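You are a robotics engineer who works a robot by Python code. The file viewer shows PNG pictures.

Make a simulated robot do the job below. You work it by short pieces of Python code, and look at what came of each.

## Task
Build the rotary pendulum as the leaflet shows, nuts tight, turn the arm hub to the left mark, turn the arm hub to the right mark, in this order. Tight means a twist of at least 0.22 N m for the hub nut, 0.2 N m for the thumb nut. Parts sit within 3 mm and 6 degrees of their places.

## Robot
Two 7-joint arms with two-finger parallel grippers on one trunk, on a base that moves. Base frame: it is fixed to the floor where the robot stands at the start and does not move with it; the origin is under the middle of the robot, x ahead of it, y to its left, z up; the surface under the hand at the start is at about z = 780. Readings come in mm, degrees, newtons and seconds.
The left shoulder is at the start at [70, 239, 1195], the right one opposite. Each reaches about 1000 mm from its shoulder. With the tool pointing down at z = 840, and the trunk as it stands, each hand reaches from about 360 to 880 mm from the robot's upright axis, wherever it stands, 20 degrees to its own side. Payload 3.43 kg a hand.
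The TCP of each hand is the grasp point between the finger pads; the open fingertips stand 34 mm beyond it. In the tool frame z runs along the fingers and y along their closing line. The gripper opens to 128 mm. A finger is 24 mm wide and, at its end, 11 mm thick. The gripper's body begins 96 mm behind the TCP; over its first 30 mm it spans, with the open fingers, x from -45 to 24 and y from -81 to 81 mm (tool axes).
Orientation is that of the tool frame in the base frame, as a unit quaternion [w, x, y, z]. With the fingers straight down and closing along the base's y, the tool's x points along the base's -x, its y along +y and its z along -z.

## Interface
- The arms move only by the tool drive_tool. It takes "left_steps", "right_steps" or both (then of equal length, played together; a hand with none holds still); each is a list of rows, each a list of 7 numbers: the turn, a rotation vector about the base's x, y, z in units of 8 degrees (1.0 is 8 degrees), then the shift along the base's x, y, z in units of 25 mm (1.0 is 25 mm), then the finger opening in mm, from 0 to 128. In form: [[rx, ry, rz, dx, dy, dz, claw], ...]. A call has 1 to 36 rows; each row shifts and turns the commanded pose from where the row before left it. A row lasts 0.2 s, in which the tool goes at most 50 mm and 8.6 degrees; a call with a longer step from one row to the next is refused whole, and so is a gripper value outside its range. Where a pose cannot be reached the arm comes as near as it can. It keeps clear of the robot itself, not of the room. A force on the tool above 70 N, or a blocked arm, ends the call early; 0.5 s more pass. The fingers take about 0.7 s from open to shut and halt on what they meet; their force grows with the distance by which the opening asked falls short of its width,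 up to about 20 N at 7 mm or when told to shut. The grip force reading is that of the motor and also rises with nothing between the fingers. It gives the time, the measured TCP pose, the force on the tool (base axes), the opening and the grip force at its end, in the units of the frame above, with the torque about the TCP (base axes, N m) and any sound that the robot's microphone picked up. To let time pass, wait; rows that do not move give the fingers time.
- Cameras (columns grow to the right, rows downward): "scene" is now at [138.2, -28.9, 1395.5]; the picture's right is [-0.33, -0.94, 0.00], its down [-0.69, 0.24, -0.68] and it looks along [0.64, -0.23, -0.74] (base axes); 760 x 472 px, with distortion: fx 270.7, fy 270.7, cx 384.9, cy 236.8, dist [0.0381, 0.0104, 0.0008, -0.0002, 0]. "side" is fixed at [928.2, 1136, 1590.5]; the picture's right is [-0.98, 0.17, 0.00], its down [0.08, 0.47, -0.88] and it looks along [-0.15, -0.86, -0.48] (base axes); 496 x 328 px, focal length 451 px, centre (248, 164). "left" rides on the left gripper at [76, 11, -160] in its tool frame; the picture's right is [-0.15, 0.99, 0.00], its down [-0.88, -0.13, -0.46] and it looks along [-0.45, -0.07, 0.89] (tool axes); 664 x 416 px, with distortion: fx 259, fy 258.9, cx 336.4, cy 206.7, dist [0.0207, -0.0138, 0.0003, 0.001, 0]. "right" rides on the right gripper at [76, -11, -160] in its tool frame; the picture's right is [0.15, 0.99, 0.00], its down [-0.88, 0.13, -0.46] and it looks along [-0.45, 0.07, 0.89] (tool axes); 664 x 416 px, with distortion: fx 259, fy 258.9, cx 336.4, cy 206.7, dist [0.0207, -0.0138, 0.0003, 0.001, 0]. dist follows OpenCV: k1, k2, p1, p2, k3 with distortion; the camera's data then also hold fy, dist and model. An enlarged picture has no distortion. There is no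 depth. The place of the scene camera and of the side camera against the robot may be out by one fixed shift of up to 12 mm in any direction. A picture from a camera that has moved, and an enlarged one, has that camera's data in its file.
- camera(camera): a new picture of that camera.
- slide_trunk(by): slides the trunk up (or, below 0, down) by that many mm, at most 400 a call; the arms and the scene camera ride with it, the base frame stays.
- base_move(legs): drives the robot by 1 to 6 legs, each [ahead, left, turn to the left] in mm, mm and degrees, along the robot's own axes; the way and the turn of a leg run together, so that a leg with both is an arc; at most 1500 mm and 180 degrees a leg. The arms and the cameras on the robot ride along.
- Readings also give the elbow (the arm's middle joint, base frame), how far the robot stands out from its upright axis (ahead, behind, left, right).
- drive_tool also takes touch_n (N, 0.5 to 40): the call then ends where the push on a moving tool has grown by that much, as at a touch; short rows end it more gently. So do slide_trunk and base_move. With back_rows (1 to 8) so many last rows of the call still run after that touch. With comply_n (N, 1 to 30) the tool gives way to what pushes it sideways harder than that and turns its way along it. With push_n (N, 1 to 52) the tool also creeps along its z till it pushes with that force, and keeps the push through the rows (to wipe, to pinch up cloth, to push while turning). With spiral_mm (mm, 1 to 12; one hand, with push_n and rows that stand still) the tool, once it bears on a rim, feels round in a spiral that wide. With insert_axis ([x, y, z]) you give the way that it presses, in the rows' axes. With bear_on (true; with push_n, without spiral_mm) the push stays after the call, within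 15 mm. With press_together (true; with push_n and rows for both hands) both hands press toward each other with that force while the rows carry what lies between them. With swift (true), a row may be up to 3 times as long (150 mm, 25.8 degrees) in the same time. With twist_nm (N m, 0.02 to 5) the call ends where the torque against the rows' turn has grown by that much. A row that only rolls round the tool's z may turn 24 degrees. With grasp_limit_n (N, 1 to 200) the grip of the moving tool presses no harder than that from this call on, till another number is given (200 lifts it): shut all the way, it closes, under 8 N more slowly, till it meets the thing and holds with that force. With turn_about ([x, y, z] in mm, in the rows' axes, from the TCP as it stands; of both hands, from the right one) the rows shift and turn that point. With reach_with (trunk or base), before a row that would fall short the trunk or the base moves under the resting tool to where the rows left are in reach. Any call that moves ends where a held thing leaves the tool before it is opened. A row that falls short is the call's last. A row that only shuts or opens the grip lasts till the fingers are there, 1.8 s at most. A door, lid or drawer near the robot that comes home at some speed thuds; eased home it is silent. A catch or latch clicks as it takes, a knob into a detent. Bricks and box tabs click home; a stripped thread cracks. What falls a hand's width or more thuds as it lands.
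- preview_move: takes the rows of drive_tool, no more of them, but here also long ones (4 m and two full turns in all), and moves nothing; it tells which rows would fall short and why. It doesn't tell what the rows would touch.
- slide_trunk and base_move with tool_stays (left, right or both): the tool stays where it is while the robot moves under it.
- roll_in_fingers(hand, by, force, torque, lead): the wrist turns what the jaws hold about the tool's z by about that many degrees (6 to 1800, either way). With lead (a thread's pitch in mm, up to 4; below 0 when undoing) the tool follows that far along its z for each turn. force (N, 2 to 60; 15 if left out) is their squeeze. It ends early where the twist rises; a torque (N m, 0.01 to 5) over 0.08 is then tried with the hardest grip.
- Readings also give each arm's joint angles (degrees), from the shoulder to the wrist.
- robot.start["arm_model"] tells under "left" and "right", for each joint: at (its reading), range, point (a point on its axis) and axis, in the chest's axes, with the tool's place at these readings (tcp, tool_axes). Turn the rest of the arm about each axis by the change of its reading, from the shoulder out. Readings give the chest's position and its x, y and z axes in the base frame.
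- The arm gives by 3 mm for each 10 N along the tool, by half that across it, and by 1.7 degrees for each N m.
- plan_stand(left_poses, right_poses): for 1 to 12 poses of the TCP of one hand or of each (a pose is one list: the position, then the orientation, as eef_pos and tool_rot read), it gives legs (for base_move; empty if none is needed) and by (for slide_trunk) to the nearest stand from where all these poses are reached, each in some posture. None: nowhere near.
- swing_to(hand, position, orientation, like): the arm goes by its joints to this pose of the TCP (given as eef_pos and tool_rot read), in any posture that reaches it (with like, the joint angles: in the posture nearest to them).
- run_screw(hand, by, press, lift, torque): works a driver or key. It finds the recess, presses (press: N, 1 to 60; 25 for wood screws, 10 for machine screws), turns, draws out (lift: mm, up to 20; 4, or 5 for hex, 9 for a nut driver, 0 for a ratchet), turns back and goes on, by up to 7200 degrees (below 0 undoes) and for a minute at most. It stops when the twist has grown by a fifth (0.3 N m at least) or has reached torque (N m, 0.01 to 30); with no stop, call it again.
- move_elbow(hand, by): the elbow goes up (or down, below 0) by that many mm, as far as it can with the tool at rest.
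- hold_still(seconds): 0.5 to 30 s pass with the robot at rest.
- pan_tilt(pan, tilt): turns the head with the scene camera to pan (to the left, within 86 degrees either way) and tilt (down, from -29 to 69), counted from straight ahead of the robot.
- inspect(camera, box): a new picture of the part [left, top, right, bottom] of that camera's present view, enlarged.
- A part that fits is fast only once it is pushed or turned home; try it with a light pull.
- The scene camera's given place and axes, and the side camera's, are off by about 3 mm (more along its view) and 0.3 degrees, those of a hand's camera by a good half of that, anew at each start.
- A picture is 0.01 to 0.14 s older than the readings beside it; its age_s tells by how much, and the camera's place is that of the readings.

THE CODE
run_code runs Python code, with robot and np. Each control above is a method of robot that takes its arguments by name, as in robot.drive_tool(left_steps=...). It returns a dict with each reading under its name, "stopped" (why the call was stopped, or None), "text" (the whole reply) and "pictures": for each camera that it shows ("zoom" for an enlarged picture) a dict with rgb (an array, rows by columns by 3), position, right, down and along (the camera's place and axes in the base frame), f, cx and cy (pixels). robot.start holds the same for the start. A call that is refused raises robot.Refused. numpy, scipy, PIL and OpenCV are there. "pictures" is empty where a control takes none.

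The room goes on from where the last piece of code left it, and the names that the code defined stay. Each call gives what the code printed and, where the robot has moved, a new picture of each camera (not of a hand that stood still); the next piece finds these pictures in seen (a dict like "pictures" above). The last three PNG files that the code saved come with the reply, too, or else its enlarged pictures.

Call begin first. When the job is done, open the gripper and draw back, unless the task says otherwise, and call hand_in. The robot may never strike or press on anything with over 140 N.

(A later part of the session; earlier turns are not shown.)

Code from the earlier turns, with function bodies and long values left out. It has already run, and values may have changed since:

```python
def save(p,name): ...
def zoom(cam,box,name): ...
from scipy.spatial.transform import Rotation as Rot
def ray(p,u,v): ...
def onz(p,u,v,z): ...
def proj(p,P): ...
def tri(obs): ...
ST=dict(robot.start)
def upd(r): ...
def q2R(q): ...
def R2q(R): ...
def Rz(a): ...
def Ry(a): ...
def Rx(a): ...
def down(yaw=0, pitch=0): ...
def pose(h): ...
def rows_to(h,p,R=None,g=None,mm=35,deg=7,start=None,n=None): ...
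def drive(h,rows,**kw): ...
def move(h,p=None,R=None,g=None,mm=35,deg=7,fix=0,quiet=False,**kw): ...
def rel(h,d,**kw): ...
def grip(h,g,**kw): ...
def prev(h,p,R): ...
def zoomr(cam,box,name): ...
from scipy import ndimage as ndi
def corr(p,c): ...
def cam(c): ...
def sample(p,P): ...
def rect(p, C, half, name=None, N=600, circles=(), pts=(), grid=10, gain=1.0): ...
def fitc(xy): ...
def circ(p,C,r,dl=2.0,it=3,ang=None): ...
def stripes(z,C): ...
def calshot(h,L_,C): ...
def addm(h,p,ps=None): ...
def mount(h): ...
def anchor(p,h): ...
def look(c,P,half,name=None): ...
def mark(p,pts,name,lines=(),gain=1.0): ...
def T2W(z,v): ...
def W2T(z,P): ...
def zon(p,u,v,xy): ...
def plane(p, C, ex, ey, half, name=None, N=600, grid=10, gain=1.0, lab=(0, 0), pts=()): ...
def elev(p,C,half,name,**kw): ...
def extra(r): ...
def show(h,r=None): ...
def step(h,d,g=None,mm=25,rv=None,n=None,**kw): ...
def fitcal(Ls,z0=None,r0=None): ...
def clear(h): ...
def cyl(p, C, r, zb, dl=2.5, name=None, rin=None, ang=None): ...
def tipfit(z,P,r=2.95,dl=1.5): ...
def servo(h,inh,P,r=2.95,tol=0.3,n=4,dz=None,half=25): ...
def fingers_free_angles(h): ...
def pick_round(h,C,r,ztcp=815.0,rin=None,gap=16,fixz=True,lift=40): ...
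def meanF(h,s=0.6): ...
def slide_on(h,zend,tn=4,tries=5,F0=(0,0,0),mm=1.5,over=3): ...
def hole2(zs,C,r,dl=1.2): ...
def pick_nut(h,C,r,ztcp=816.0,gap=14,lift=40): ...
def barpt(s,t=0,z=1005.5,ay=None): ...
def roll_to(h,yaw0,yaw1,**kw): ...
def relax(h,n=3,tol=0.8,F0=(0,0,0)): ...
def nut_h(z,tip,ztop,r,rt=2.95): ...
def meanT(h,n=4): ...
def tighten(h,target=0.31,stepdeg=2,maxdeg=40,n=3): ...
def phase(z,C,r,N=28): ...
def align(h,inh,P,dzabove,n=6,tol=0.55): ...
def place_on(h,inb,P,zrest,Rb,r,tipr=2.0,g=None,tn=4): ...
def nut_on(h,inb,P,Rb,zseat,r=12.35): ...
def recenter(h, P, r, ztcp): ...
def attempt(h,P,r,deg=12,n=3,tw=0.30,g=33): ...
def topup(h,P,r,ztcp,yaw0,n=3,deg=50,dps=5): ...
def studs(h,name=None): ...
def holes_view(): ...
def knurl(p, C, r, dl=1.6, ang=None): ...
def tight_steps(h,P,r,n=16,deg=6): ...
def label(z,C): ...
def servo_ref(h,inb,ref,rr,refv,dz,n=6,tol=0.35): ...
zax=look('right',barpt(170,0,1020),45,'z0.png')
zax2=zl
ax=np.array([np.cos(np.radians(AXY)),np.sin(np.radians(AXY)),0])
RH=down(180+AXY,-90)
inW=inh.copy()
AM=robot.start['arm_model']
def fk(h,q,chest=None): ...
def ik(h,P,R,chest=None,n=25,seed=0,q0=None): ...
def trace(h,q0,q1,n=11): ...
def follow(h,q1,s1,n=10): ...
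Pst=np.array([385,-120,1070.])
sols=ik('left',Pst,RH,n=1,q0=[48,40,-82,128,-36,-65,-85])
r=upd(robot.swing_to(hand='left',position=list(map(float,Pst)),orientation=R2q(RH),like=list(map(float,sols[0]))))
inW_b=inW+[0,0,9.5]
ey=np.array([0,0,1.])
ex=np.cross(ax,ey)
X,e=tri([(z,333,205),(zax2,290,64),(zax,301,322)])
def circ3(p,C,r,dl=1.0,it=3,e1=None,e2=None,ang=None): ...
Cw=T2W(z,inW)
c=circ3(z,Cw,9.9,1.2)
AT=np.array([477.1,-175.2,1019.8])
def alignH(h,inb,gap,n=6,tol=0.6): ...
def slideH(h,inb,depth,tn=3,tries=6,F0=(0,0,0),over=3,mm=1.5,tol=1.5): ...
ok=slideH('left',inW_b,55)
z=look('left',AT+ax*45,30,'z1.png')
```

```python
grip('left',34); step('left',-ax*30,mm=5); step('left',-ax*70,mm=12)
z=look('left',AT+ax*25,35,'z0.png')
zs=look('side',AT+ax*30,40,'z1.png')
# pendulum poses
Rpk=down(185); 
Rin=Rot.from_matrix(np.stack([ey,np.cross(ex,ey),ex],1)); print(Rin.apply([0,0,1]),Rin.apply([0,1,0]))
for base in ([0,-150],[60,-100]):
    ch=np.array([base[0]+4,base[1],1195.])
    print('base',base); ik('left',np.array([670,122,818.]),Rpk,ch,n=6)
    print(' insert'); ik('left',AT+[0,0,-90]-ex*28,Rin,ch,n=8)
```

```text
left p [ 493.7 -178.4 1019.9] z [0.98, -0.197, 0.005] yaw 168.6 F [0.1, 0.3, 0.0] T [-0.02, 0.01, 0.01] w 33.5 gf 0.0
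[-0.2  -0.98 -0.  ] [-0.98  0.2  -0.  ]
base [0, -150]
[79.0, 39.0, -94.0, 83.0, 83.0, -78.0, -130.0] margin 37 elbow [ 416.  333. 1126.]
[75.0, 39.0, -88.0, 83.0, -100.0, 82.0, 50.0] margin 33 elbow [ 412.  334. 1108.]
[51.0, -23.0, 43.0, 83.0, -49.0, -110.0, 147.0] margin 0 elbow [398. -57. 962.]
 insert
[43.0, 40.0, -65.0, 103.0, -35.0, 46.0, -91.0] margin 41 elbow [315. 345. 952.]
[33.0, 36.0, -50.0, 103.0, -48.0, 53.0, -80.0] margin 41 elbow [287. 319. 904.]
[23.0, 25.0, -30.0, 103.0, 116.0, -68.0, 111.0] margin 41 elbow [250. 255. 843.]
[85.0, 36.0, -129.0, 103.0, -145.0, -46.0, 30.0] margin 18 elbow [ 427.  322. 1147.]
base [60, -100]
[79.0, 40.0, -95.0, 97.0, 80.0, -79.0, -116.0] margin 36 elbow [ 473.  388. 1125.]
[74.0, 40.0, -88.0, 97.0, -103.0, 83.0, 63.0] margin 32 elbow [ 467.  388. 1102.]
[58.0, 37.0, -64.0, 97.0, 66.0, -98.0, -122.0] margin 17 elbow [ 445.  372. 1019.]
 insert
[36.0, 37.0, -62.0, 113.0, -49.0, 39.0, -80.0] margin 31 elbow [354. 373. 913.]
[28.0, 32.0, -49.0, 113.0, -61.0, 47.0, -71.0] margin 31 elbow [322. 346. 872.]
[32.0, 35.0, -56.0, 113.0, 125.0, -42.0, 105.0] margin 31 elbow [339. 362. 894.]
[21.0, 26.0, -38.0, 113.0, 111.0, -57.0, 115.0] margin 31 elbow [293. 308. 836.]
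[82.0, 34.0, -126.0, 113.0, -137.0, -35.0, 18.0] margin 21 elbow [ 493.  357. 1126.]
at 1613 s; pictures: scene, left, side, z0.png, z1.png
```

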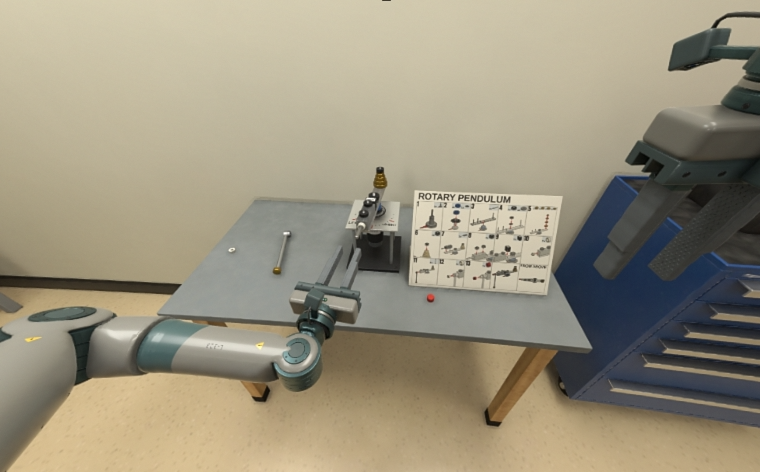

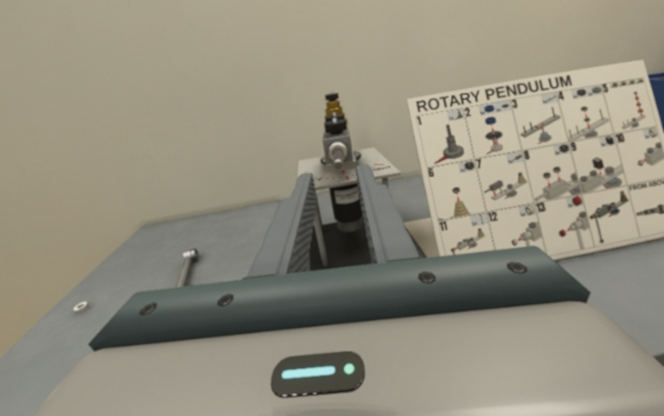

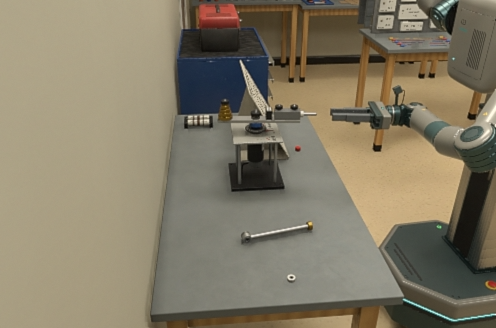

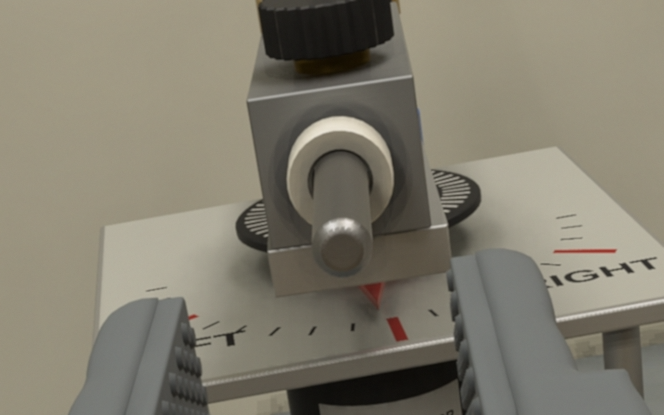

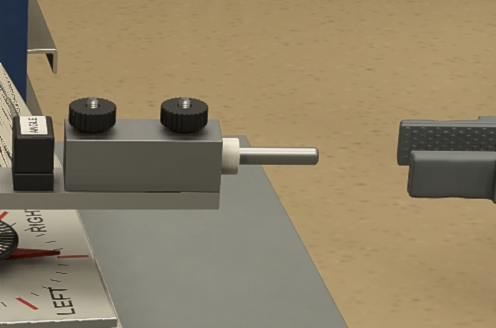

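```python
sc=cam('scene'); save(sc,'a.png'); sd=cam('side'); save(sd,'b.png'); lf=cam('left'); save(lf,'c.png')
```

```text
at 1613 s; pictures: a.png, b.png, c.png
```

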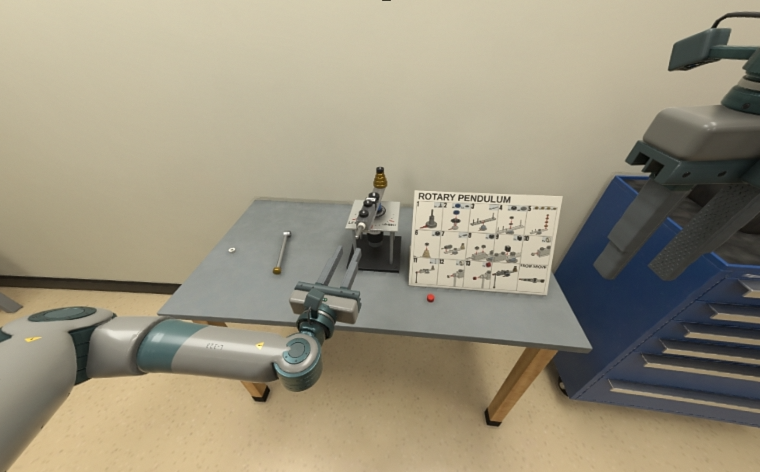

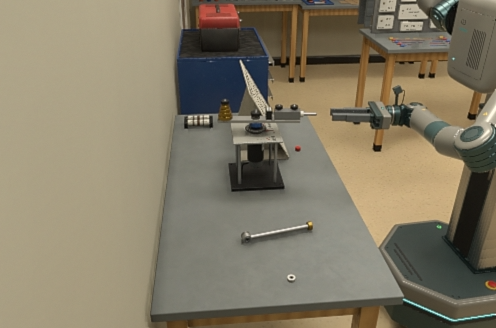

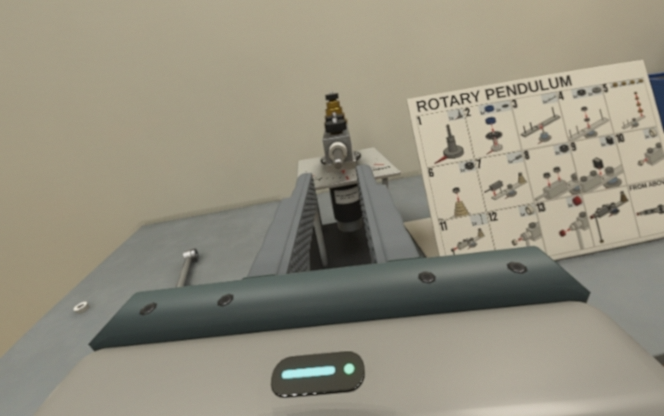

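```python
z=robot.inspect(camera='scene',box=[408,250,488,295])['pictures']['zoom']; save(z,'a.png')
z=robot.inspect(camera='scene',box=[475,250,555,297])['pictures']['zoom']; save(z,'b.png')
z=robot.inspect(camera='left',box=[430,190,560,270])['pictures']['zoom']; save(z,'c.png')
print(ST['text'])
```

```text
time: 1613.0
left_eef_pos: [397.5, -158.2, 1020.9]
left_tool_rot: [0.07, 0.703, -0.068, 0.705]
left_wrist_force: [0.6, 0.4, -0.3]
left_torque: [0.01, 0.01, -0.01]
left_gripper_width: 33.5
left_finger_force: 0.1
left_joint angles: [58.3, 37.6, -99.0, 129.2, -38.3, -84.2, -84.9]
left_elbow: [171.4, 222.1, 1067.7]
right_eef_pos: [186.9, -544.8, 1249.9]
right_tool_rot: [0.001, 1.0, -0.001, 0.0]
right_wrist_force: [0.2, -0.1, -1.1]
right_torque: [0.0, 0.0, 0.0]
right_gripper_width: 50.5
right_finger_force: 0.2
right_joint angles: [148.3, 57.2, -118.8, 129.8, -53.9, 89.5, 64.7]
right_elbow: [15.6, -833.6, 1469.3]
left joints allow a turn about the tool's z of: [120.0, -320.0]
trunk travel left (down, up): [-743.0, 197.0]
robot x, y, heading: [-205.7, -254.9, 0.2]
stands out: [641.0, 299.0, 547.0, 663.0]
chest position: [-200.5, -253.1, 1262.0]
chest axes: [[1.0, -0.0001, -0.0029], [0.0001, 1.0, 0.0005], [0.0029, -0.0005, 1.0]]
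head pan, tilt: [0.0, 40.1]
at 1613 s; pictures: a.png, b.png, c.png
```

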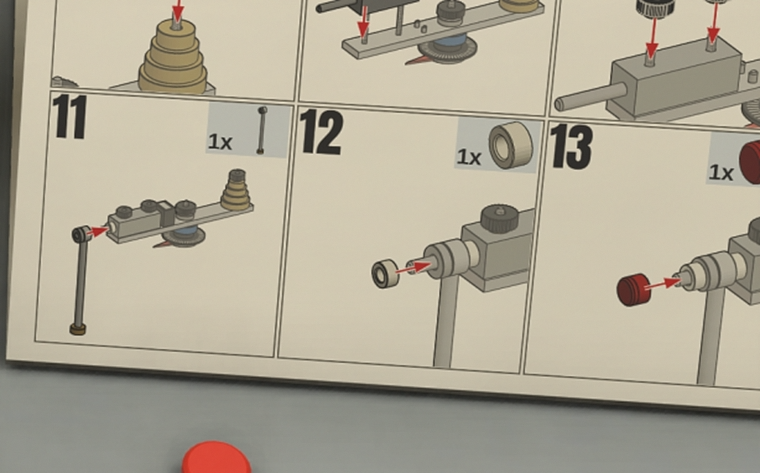

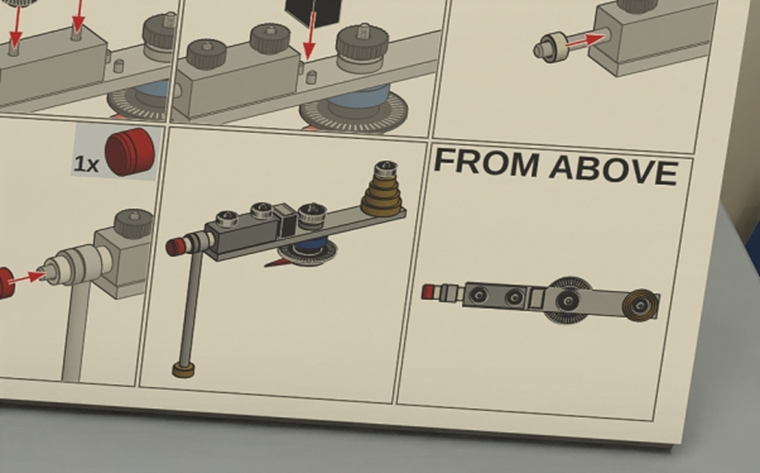

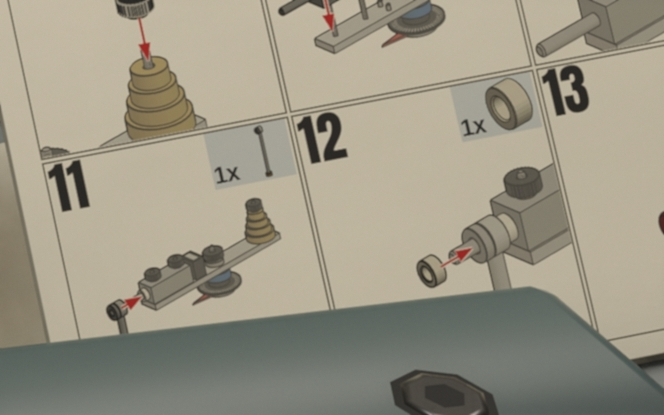

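```python
h='left'
p,R=pose(h)
rows=rows_to(h,[380,-40,1020],R,mm=60,deg=15)
rows+=rows_to(h,[450,100,960],down(185),mm=60,deg=15,start=(np.array([380,-40,1020.]),R))
print(robot.preview_move(left_steps=rows)['text'])
print(AM['left']['range'])
```

```text
every row is in reach
[[-66.0, 170.0], [-23.0, 147.0], [-147.0, 147.0], [2.0, 144.0], [-164.0, 164.0], [-115.0, 115.0], [-172.0, 172.0]]
at 1613 s; pictures: scene, side
```

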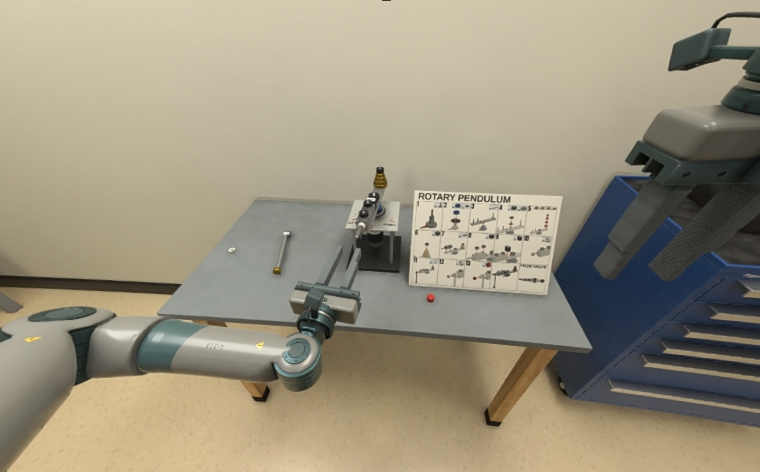

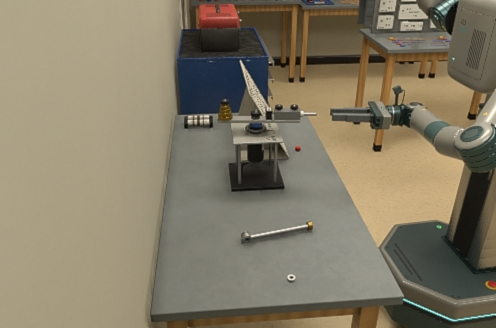

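```python
p,R=pose(h)
move(h,[390,-40,1020],R,mm=25)
move(h,[450,100,960],down(185),mm=20,deg=5)
print(ST['left_joint angles'],ST['left_elbow'])
print(robot.plan_stand(left_poses=[[670,122,818,*R2q(down(185))]]))
```

```text
left p [ 389.4  -41.5 1020.2] z [0.981, -0.193, 0.003] yaw 168.9 F [-0.6, -0.3, -0.3] T [0.01, -0.01, -0.04] w 33.5 gf 0.1
left p [450.1 101.1 960.8] z [-0.0, 0.002, -1.0] yaw -175.0 F [-0.1, -0.5, 0.0] T [0.0, -0.01, -0.03] w 33.5 gf 0.1
[91.5, 48.5, -103.2, 88.8, 91.0, -77.8, -134.9] [174.0, 288.2, 1267.9]
{'stopped': None, 'text': 'legs: [[225.0, 75.0, 0.0]]\nby: 0.0', 'legs': [[225.0, 75.0, 0.0]], 'by': 0.0, 'pictures': {}}
at 1619 s; pictures: scene, left, side
```

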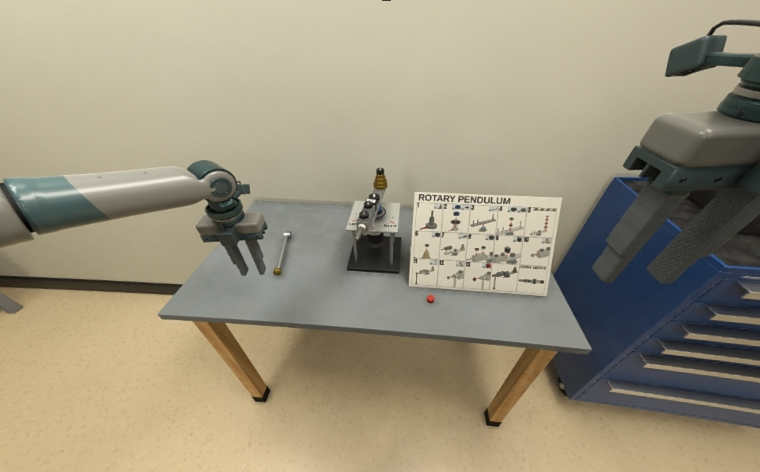

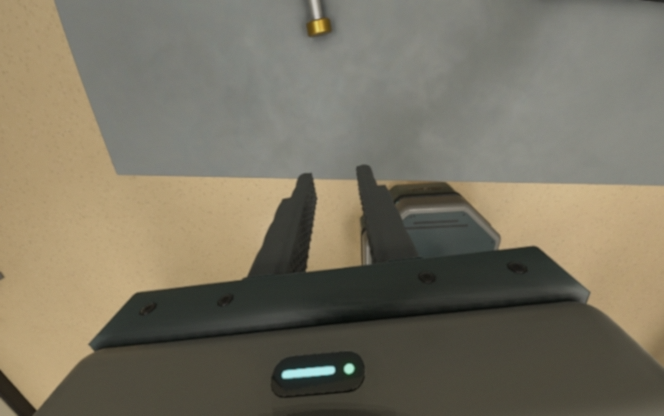

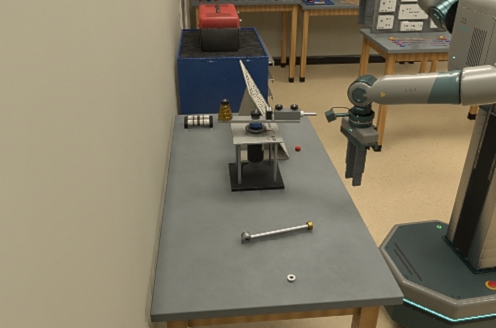

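```python
r=upd(robot.base_move(legs=[[225,75,0]])); extra(r); print(ST['robot x, y, heading']); show('left'); show('right')
move(h,[700,124,900],down(185),g=60,mm=20)
print(ST['left_joint angles'],ST['chest position'])
z1=look(h,[762,130,792],35); rect(z1,[762,130,792],30,'a.png',grid=5,gain=1.3)
z2=look(h,[571,113,792],35); rect(z2,[571,113,792],30,'b.png',grid=5,gain=1.3)
save(z1,'c.png')
```

```text
[20.0, -174.9, -0.2]
left p [672.3 175.8 959.5] z [0.002, 0.004, -1.0] yaw -175.0 F [0.2, 0.3, -0.2] T [-0.02, -0.01, 0.01] w 33.5 gf 0.0
right p [ 408.2 -468.1 1250.4] z [-0.0, -0.002, -1.0] yaw 179.9 F [0.3, 0.0, 0.2] T [-0.02, -0.04, 0.03] w 50.5 gf 0.0
left p [700.7 123.4 899.9] z [-0.0, 0.004, -1.0] yaw -175.0 F [-0.5, -0.2, 0.6] T [0.03, 0.01, -0.03] w 59.8 gf 0.0
[85.7, 40.3, -102.9, 81.6, 88.7, -74.0, -133.0] [22.4, -177.3, 1267.4]
at 1623 s; pictures: scene, right, left, side, a.png, b.png, c.png
```

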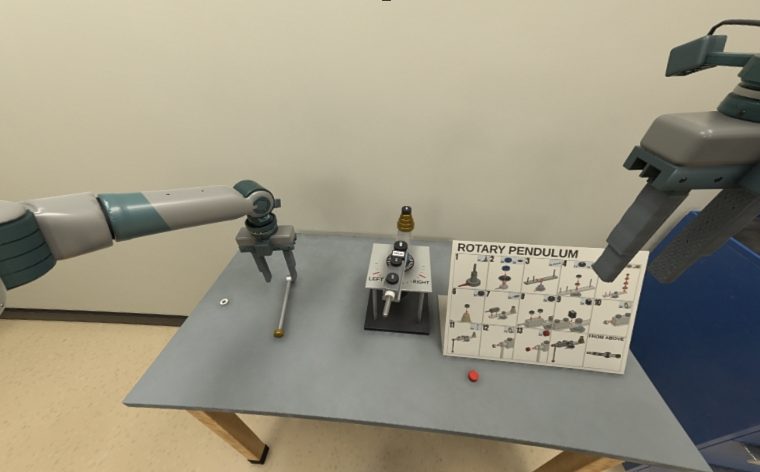

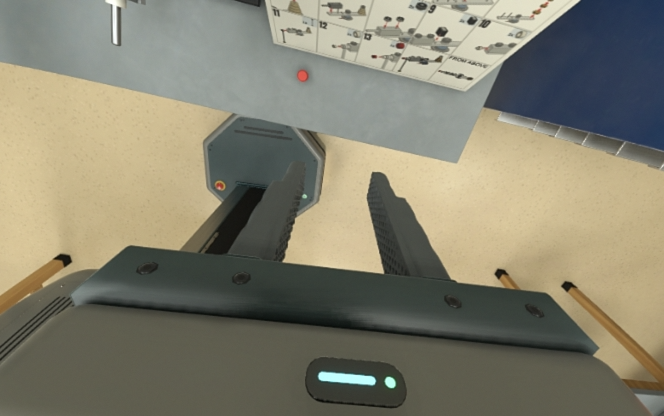

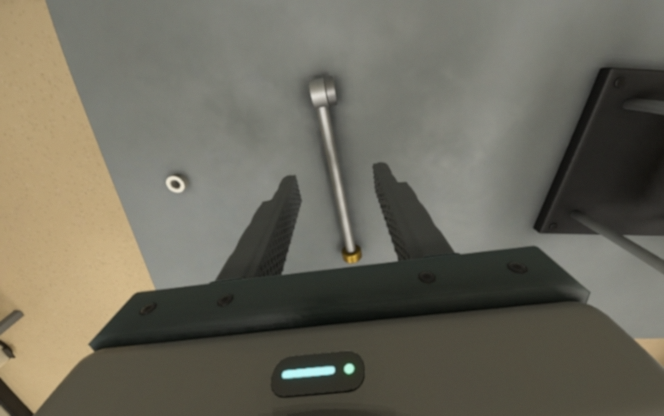

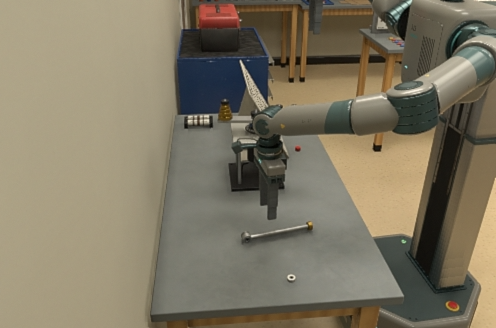

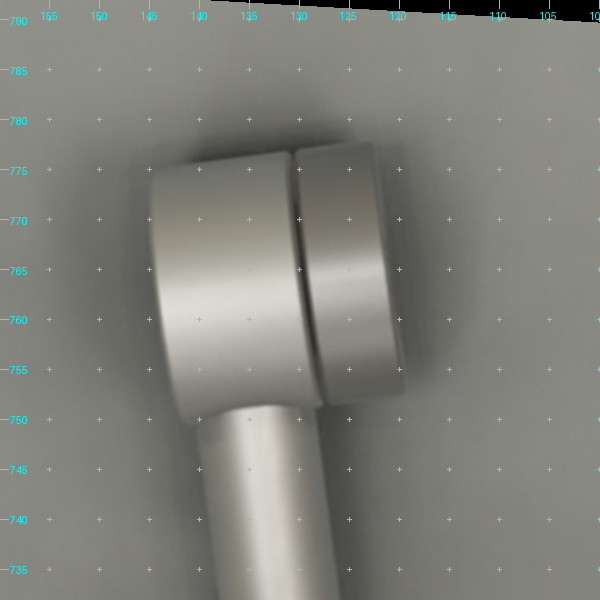

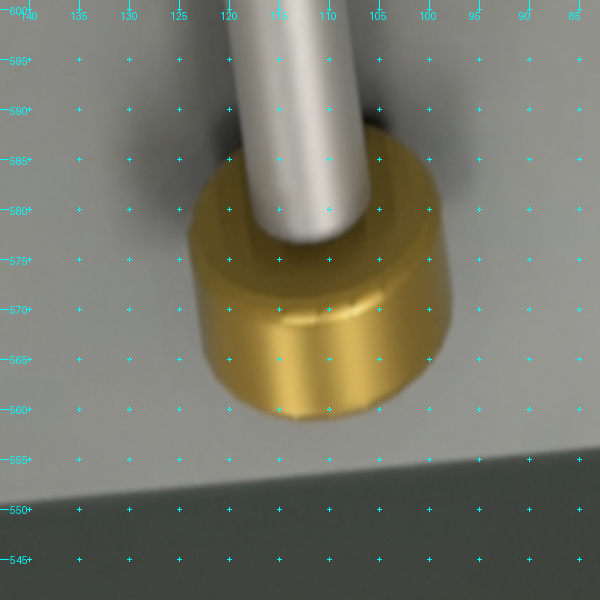

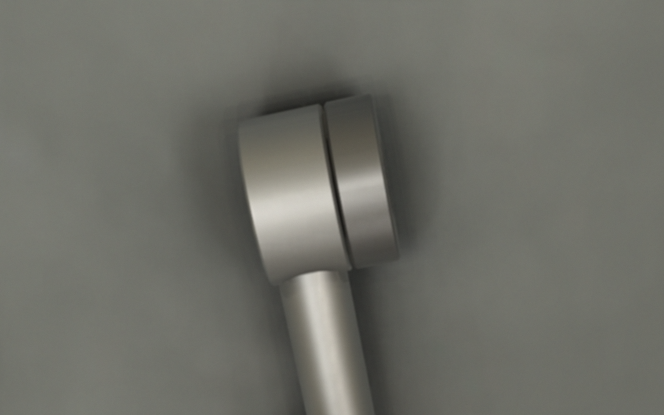

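```python
def rodedges(z,C,yaw,r=6,L=8,zc=793):
    a=np.radians(yaw); u=np.array([np.cos(a),np.sin(a),0]); v=np.array([-np.sin(a),np.cos(a),0]); C=np.array(C,float)
    t=np.arange(-r-3,r+3,0.05); s=np.linspace(-L,L,17)
    im=sample(z,C+s[:,None,None]*u+t[None,:,None]*v).mean(0)
    g=np.linalg.norm(ndi.gaussian_filter1d(im,3,axis=0,order=1),axis=1)
    m1=(t<-r+1.2); m2=t>r-1.2
    e1=t[m1][g[m1].argmax()]; e2=t[m2][g[m2].argmax()]
    return C+v*(e1+e2)/2,e2-e1
move(h,[680,124.8,860],down(187.3),g=50,mm=10)
Ps=[]
for x in (735,700,660,620):
    C=[x,132-(735-x)*0.13,793]; z=look(h,C,20); P,w=rodedges(z,C,7.3); print(P,w); Ps.append(P)
Ps=np.array(Ps); k=np.polyfit(Ps[:,0],Ps[:,1],1); print('yaw',np.degrees(np.arctan(k[0])))
z1=look(h,[764,134,793],30); rect(z1,[764,134,793],22,'a.png',grid=5,gain=1.3); print(z1['position'],z1['tcp'])
z2=look(h,[680,125,793],35); rect(z2,[680,125,793],30,'b.png',grid=5,gain=1.3)
```

```text
left p [680.  124.6 860.7] z [0.0, -0.004, -1.0] yaw -173.0 F [0.1, 1.1, -0.1] T [-0.01, 0.01, 0.02] w 49.4 gf 0.1
[734.94 132.5  793.  ] 11.900000000000169
[699.95 127.85 793.  ] 11.900000000000169
[659.96 122.57 793.  ] 11.95000000000017
[619.97 117.27 793.  ] 11.95000000000017
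yaw 7.53950141605655
[ 757.84  122.7  1019.56] [680.09 124.5  860.23]
at 1625 s; pictures: scene, left, side, a.png, b.png
```

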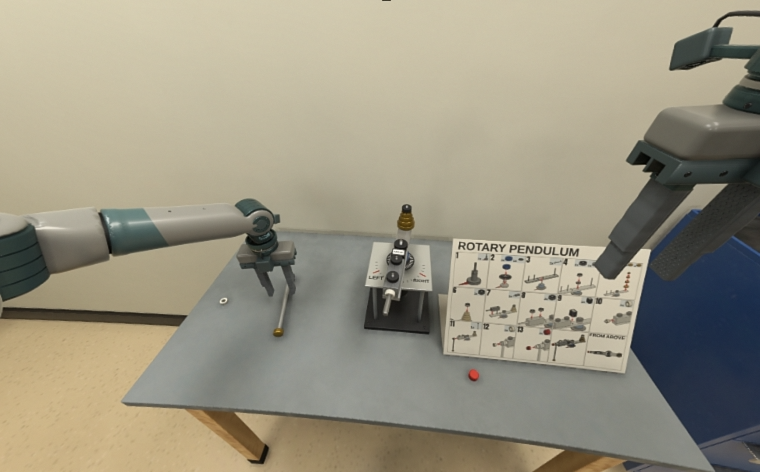

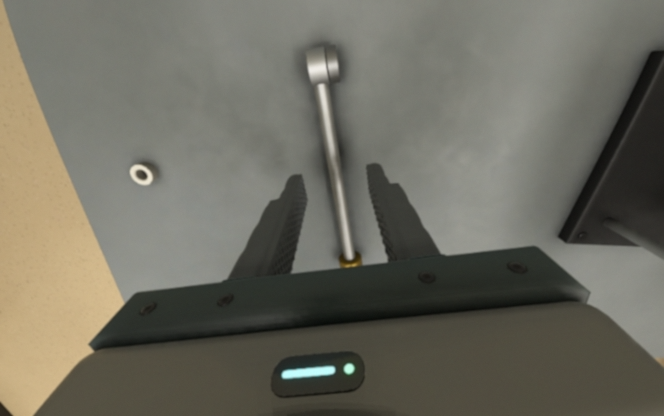

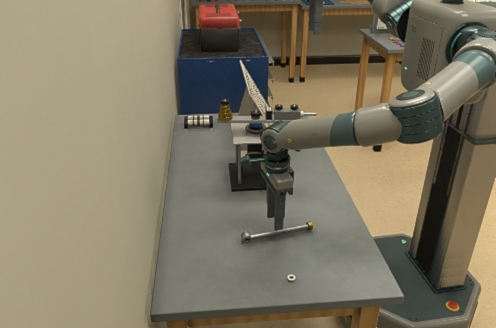

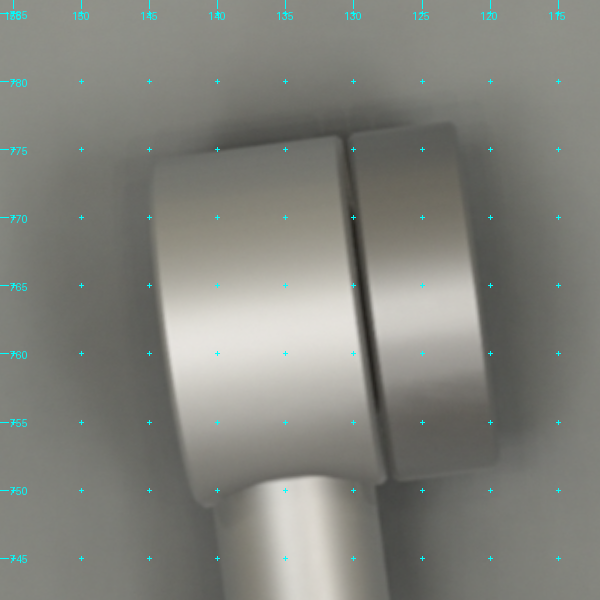

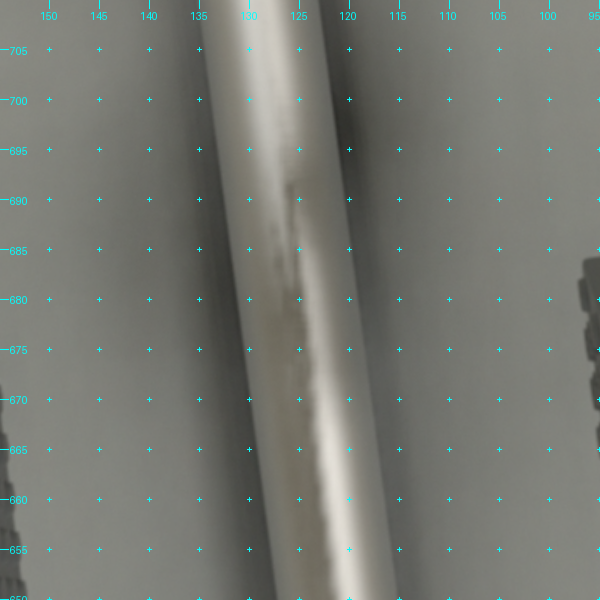

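```python
move(h,[678.3,125.0,830],down(187.5),g=34,mm=8,fix=1)
z=look(h,[680,125,793],25); P,w=rodedges(z,[690,126.5,793],7.5); print(P,w,z['tcp'])
G=P-np.array([np.cos(np.radians(7.5)),np.sin(np.radians(7.5)),0])*(P[0]-678.3)
step(h,[G[0]-z['tcp'][0],G[1]-z['tcp'][1],816-z['tcp'][2]],mm=3,touch_n=3); show(h)
F0=meanF(h); print(F0)
grip(h,0)
print(meanF(h))
z1=look(h,[762.6,134,793],30); rect(z1,[762.6,134,793],22,'a.png',grid=5,gain=1.3); print(z1['position'],z1['tcp'])
print('head in tool',W2T(z1,[762.6,136.1,793]))
```

```text
left p [677.7 125.5 830.2] z [0.004, 0.006, -1.0] yaw -172.0 F [-1.1, 0.0, 0.0] T [0.03, -0.01, 0.04] w 33.6 gf 0.0
[689.95 126.87 793.  ] 11.95000000000017 [678.11 125.16 829.51]
left p [679.3 125.  816.7] z [0.004, 0.006, -1.0] yaw -172.0 F [-0.8, 0.0, 0.4] T [0.0, -0.03, 0.01] w 33.6 gf 0.1
[-0.05 -0.18 -0.22]
left p [679.3 124.5 816.5] z [0.004, 0.006, -1.0] yaw -172.1 F [-0.2, -0.1, 1.6] T [0.0, 0.18, -0.04] w 11.3 gf 19.8
[ 0.45 -0.02 -0.04]
[755.76 122.9  976.06] [679.08 124.82 816.22]
head in tool [84.13  0.4  23.76]
at 1630 s; pictures: scene, left, side, a.png
```

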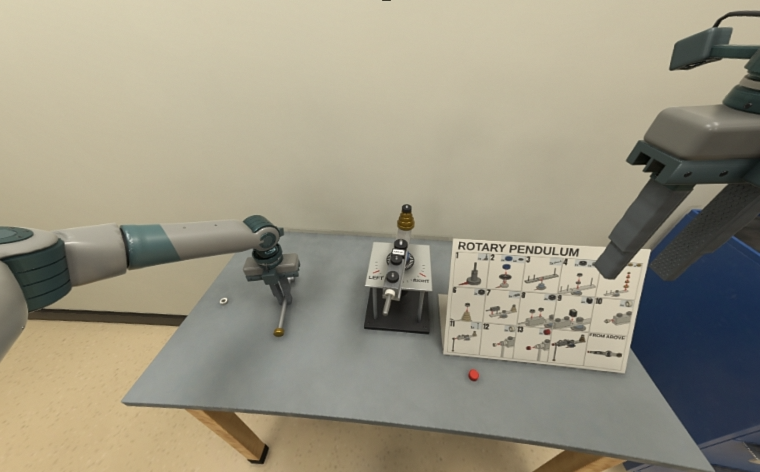

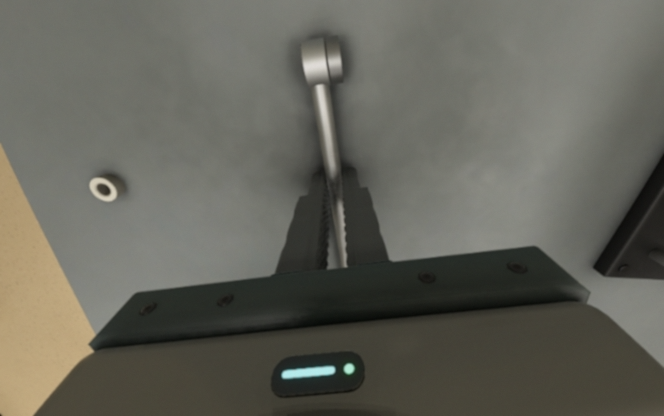

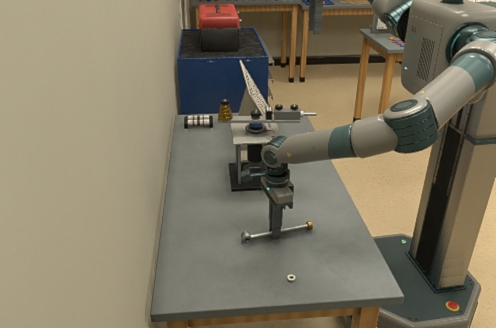

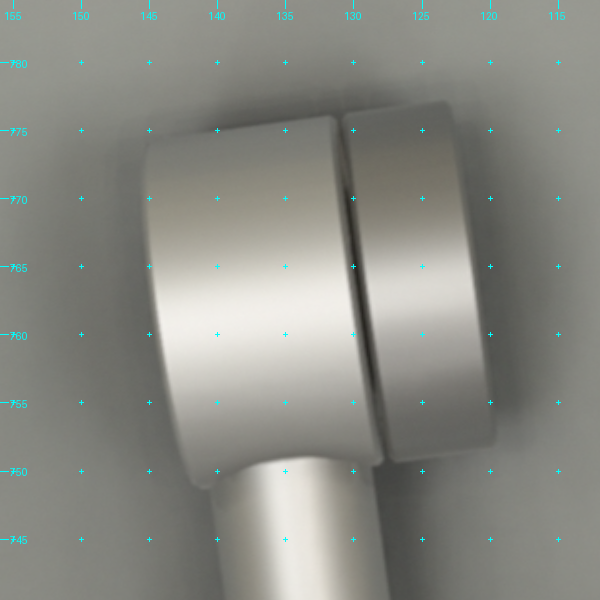

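```python
def headpic(name,C=(84.1,-3,23.8),half=22):
    p,R=pose(h); z=look(h,p+R.apply(C),half*1.5)
    plane(z,T2W(z,C),z['Rt'].apply([0,1,0]),z['Rt'].apply([1,0,0]),half,name,grid=5,gain=1.3,lab=(C[1],C[0])); return z
headpic('a.png')
step(h,[0,0,8],mm=2); print(meanT(h,2))
headpic('b.png')
step(h,[0,0,120],mm=10); print(meanT(h,3))
headpic('c.png'); show(h)
```

```text
(array([0.  , 0.01, 0.  ]), array([ 0.09, -0.08, -1.35]), array([ 0.09,  0.07, -0.07]))
(array([0.  , 0.02, 0.  ]), array([-0.05, -0.2 , -1.7 ]), array([0.15, 0.11, 0.02]))
left p [679.9 125.3 943.1] z [0.002, 0.006, -1.0] yaw -172.0 F [-0.1, 0.8, -1.0] T [0.0, 0.0, 0.0] w 11.3 gf 19.6
at 1637 s; pictures: scene, left, side, a.png, b.png, c.png
```

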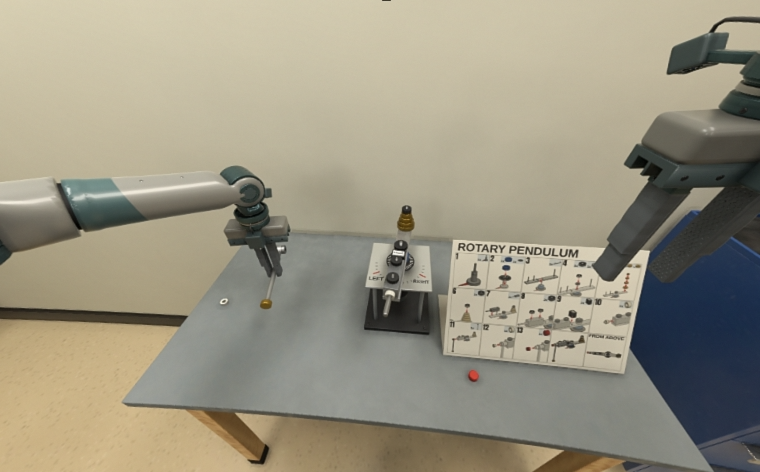

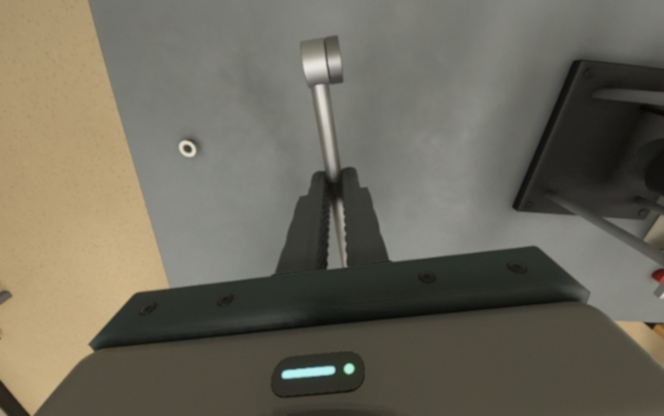

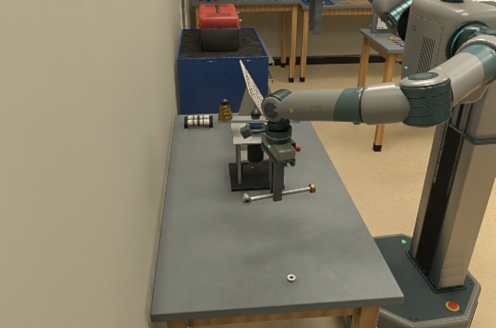

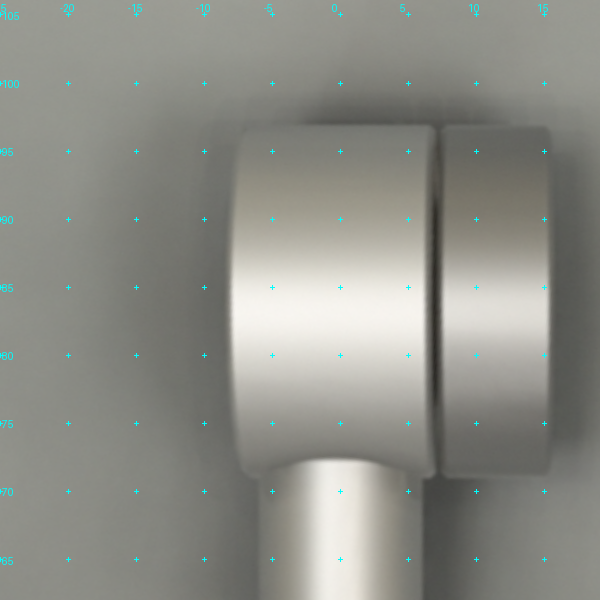

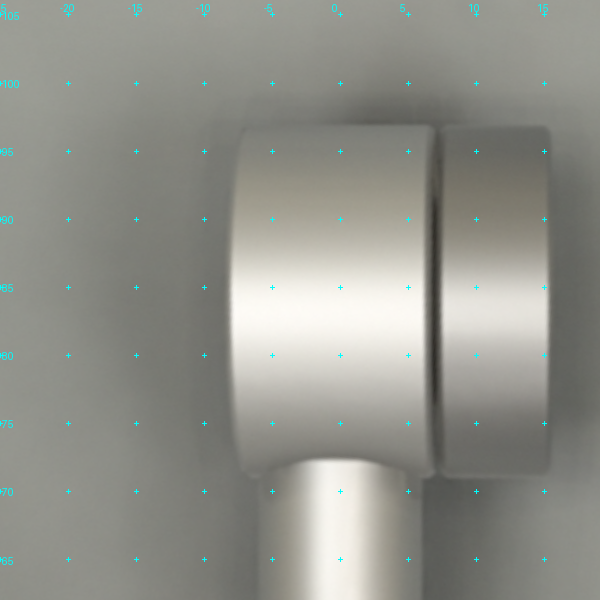

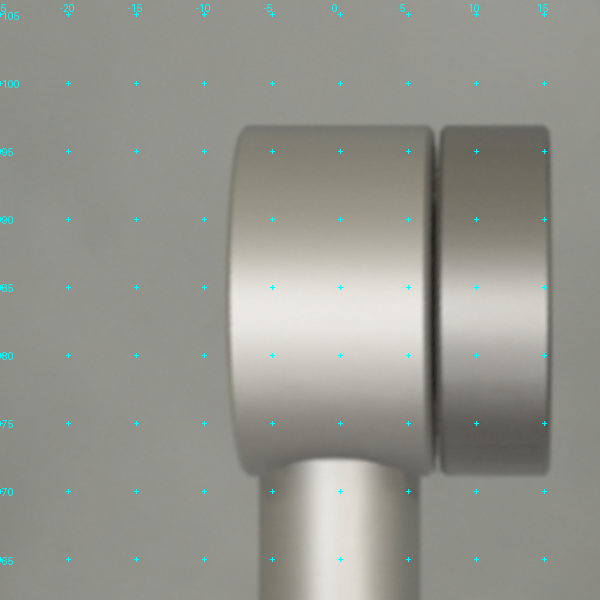

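```python
from scipy.spatial.transform import Rotation as Rot
Rin=Rot.from_matrix(np.stack([ey,-ax,ex],1))
inb=np.array([84.1,-7.3,23.8])
Ppre=AT-ax*40-Rin.apply(inb); print(Ppre)
p,R=pose(h)
A=np.array([560,60,1000.]); B=np.array([435,-60,1000.])
rows=rows_to(h,A,R,mm=60,deg=15)+rows_to(h,B,Rin,mm=60,deg=10,start=(A,R))+rows_to(h,Ppre,Rin,mm=60,start=(B,Rin))+rows_to(h,Ppre+ax*85,Rin,mm=60,start=(Ppre,Rin))
print(len(rows)); print(robot.preview_move(left_steps=rows)['text'])
print(ST['left_joint angles'])
ik(h,Ppre+ax*40,Rin);
```

```text
[ 435.35 -142.63  935.7 ]
21
left hand would fall short: row 12, 13, 14 (row 12: joint 7 at its end (1 is at the shoulder); short by 10.0 mm and 10.0 degrees; another posture of the arm reaches the last pose; with reach_with the robot looks for a place from which the rows are in reach)
[90.0, 43.5, -103.1, 88.8, 89.8, -76.9, -126.6]
[36.0, 42.0, -65.0, 100.0, -33.0, 49.0, -100.0] margin 44 elbow [ 298.  327. 1002.]
[21.0, 33.0, -39.0, 100.0, -55.0, 63.0, -84.0] margin 44 elbow [244. 276. 928.]
[15.0, 25.0, -27.0, 100.0, -64.0, 72.0, -78.0] margin 43 elbow [220. 231. 894.]
[14.0, 23.0, -24.0, 100.0, 114.0, -75.0, 104.0] margin 40 elbow [216. 219. 887.]
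[62.0, 44.0, -104.0, 100.0, 5.0, 43.0, -132.0] margin 40 elbow [ 376.  336. 1105.]
[79.0, 37.0, -130.0, 100.0, -148.0, -49.0, 25.0] margin 16 elbow [ 432.  302. 1175.]
at 1637 s; pictures: scene, side
```

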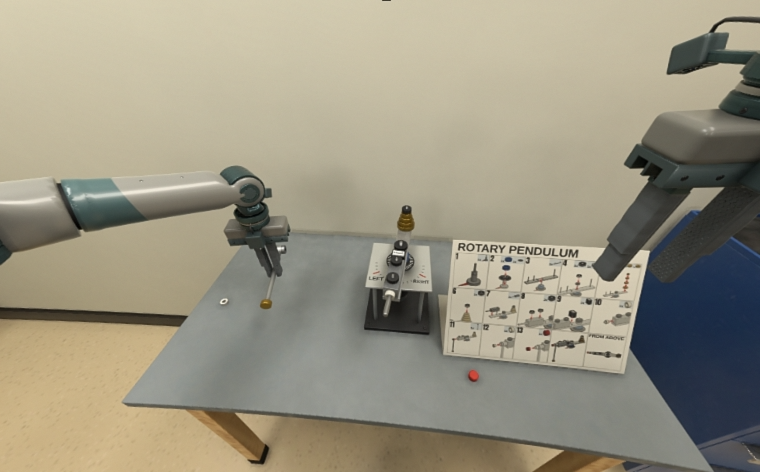

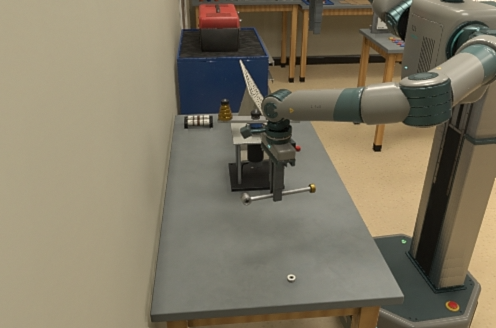

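```python
def trace2(h,q0,q1,n=11,pts=((97,0,24),(-118,0,24))):
    for s in np.linspace(0,1,n):
        q=np.array(q0)*(1-s)+np.array(q1)*s; p,r,P=fk(h,q); print('%.1f'%s,'tcp',np.round(p),'z',np.round(r.apply([0,0,1]),2),'ends',[np.round(p+r.apply(a)).tolist() for a in pts],'elbow',np.round(P[3]))
B=np.array([420,-20,1050.])
S=ik(h,B,Rin,q0=[55,43,-85,100,-20,45,-110])
q0=np.array(ST['left_joint angles'])
trace2(h,q0,S[0])
```

```text
[28.0, 62.0, -48.0, 117.0, -27.0, 56.0, -93.0] margin 27 elbow [ 210.  431. 1082.]
[12.0, 48.0, -20.0, 117.0, -44.0, 68.0, -74.0] margin 27 elbow [177. 375. 986.]
[9.0, 43.0, -13.0, 117.0, 131.0, -73.0, 111.0] margin 27 elbow [171. 347. 955.]
[94.0, 62.0, -134.0, 117.0, -164.0, -52.0, 41.0] margin 0 elbow [ 313.  428. 1260.]
0.0 tcp [675. 125. 947.] z [ 0.01  0.01 -1.  ] ends [[772.0, 139.0, 923.0], [559.0, 109.0, 922.0]] elbow [ 420.  334. 1259.]
0.1 tcp [717. 100. 928.] z [ 0.25 -0.11 -0.96] ends [[816.0, 111.0, 928.0], [609.0, 81.0, 877.0]] elbow [ 409.  344. 1227.]
0.2 tcp [749.  73. 931.] z [ 0.47 -0.24 -0.85] ends [[846.0, 82.0, 954.0], [656.0, 49.0, 858.0]] elbow [ 394.  355. 1198.]
0.3 tcp [767.  46. 951.] z [ 0.63 -0.38 -0.68] ends [[857.0, 55.0, 995.0], [692.0, 16.0, 863.0]] elbow [ 377.  365. 1171.]
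0.4 tcp [767.  22. 984.] z [ 0.72 -0.52 -0.47] ends [[846.0, 30.0, 1045.0], [710.0, -15.0, 885.0]] elbow [ 357.  375. 1147.]
0.5 tcp [ 747.    1. 1021.] z [ 0.72 -0.65 -0.25] ends [[812.0, 8.0, 1096.0], [705.0, -42.0, 916.0]] elbow [ 335.  385. 1127.]
0.6 tcp [ 706.  -17. 1055.] z [ 0.64 -0.77 -0.06] ends [[757.0, -12.0, 1141.0], [677.0, -63.0, 948.0]] elbow [ 311.  395. 1111.]
0.7 tcp [ 647.  -29. 1078.] z [ 0.48 -0.87  0.08] ends [[683.0, -28.0, 1171.0], [628.0, -77.0, 970.0]] elbow [ 286.  404. 1098.]
0.8 tcp [ 575.  -36. 1086.] z [ 0.27 -0.95  0.14] ends [[598.0, -41.0, 1184.0], [563.0, -81.0, 975.0]] elbow [ 261.  413. 1089.]
0.9 tcp [ 498.  -34. 1076.] z [ 0.04 -0.99  0.11] ends [[506.0, -47.0, 1175.0], [489.0, -71.0, 962.0]] elbow [ 235.  422. 1084.]
1.0 tcp [ 420.  -20. 1050.] z [-0.2  -0.98 -0.  ] ends [[415.0, -44.0, 1147.0], [415.0, -44.0, 932.0]] elbow [ 210.  431. 1082.]
at 1637 s; pictures: none, as the robot has not moved
```

```python
move(h,[600,230,1050],None,mm=20)
q0=np.array(ST['left_joint angles']); print(q0)
B=np.array([520,60,1100.])
S=ik(h,B,Rin,q0=[55,53,-85,100,-20,45,-110])
trace2(h,q0,S[0])
```

```text
left p [ 599.1  229.6 1050.2] z [0.002, 0.006, -1.0] yaw -172.0 F [-0.7, 0.1, -0.7] T [0.01, 0.01, -0.02] w 11.3 gf 19.5
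[ 100.2   61.4 -100.8  102.8   93.9  -87.1 -131.2]
[43.0, 62.0, -50.0, 98.0, -20.0, 72.0, -91.0] margin 43 elbow [ 257.  427. 1116.]
[35.0, 57.0, -37.0, 98.0, -27.0, 75.0, -84.0] margin 40 elbow [ 251.  412. 1079.]
[28.0, 50.0, -21.0, 98.0, -37.0, 81.0, -74.0] margin 34 elbow [ 248.  381. 1027.]
[25.0, 44.0, -13.0, 98.0, 138.0, -86.0, 111.0] margin 26 elbow [250. 354. 997.]
[-64.0, 135.0, 15.0, 98.0, -145.0, -80.0, 33.0] margin 2 elbow [ 377.  361. 1371.]
[102.0, 60.0, -136.0, 98.0, -164.0, -71.0, 52.0] margin 0 elbow [ 321.  422. 1293.]
0.0 tcp [ 595.  228. 1052.] z [ 0.01  0.   -1.  ] ends [[692.0, 242.0, 1028.0], [479.0, 212.0, 1027.0]] elbow [ 318.  423. 1302.]
0.1 tcp [ 671.  211. 1046.] z [ 0.32 -0.07 -0.95] ends [[770.0, 227.0, 1052.0], [569.0, 186.0, 988.0]] elbow [ 320.  423. 1281.]
0.2 tcp [ 736.  191. 1063.] z [ 0.58 -0.16 -0.8 ] ends [[828.0, 210.0, 1096.0], [655.0, 160.0, 980.0]] elbow [ 321.  423. 1261.]
0.3 tcp [ 780.  169. 1096.] z [ 0.77 -0.27 -0.58] ends [[861.0, 188.0, 1152.0], [724.0, 131.0, 996.0]] elbow [ 319.  423. 1241.]
0.4 tcp [ 800.  144. 1135.] z [ 0.86 -0.39 -0.33] ends [[865.0, 162.0, 1209.0], [767.0, 101.0, 1028.0]] elbow [ 316.  423. 1220.]
0.5 tcp [ 794.  117. 1172.] z [ 0.84 -0.54 -0.1 ] ends [[843.0, 133.0, 1257.0], [779.0, 68.0, 1062.0]] elbow [ 310.  423. 1201.]
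0.6 tcp [ 764.   89. 1196.] z [ 0.73 -0.68  0.09] ends [[798.0, 102.0, 1289.0], [762.0, 37.0, 1088.0]] elbow [ 303.  424. 1182.]
0.7 tcp [ 715.   65. 1202.] z [ 0.54 -0.82  0.19] ends [[736.0, 72.0, 1300.0], [719.0, 12.0, 1094.0]] elbow [ 294.  425. 1164.]
0.8 tcp [ 654.   49. 1186.] z [ 0.3  -0.93  0.21] ends [[664.0, 49.0, 1286.0], [658.0, -0.0, 1076.0]] elbow [ 283.  425. 1146.]
0.9 tcp [ 587.   46. 1150.] z [ 0.05 -0.99  0.14] ends [[589.0, 35.0, 1250.0], [588.0, 6.0, 1037.0]] elbow [ 270.  426. 1130.]
1.0 tcp [ 520.   60. 1100.] z [-0.2  -0.98 -0.  ] ends [[515.0, 36.0, 1197.0], [515.0, 36.0, 982.0]] elbow [ 257.  427. 1116.]
at 1639 s; pictures: scene, left, side
```

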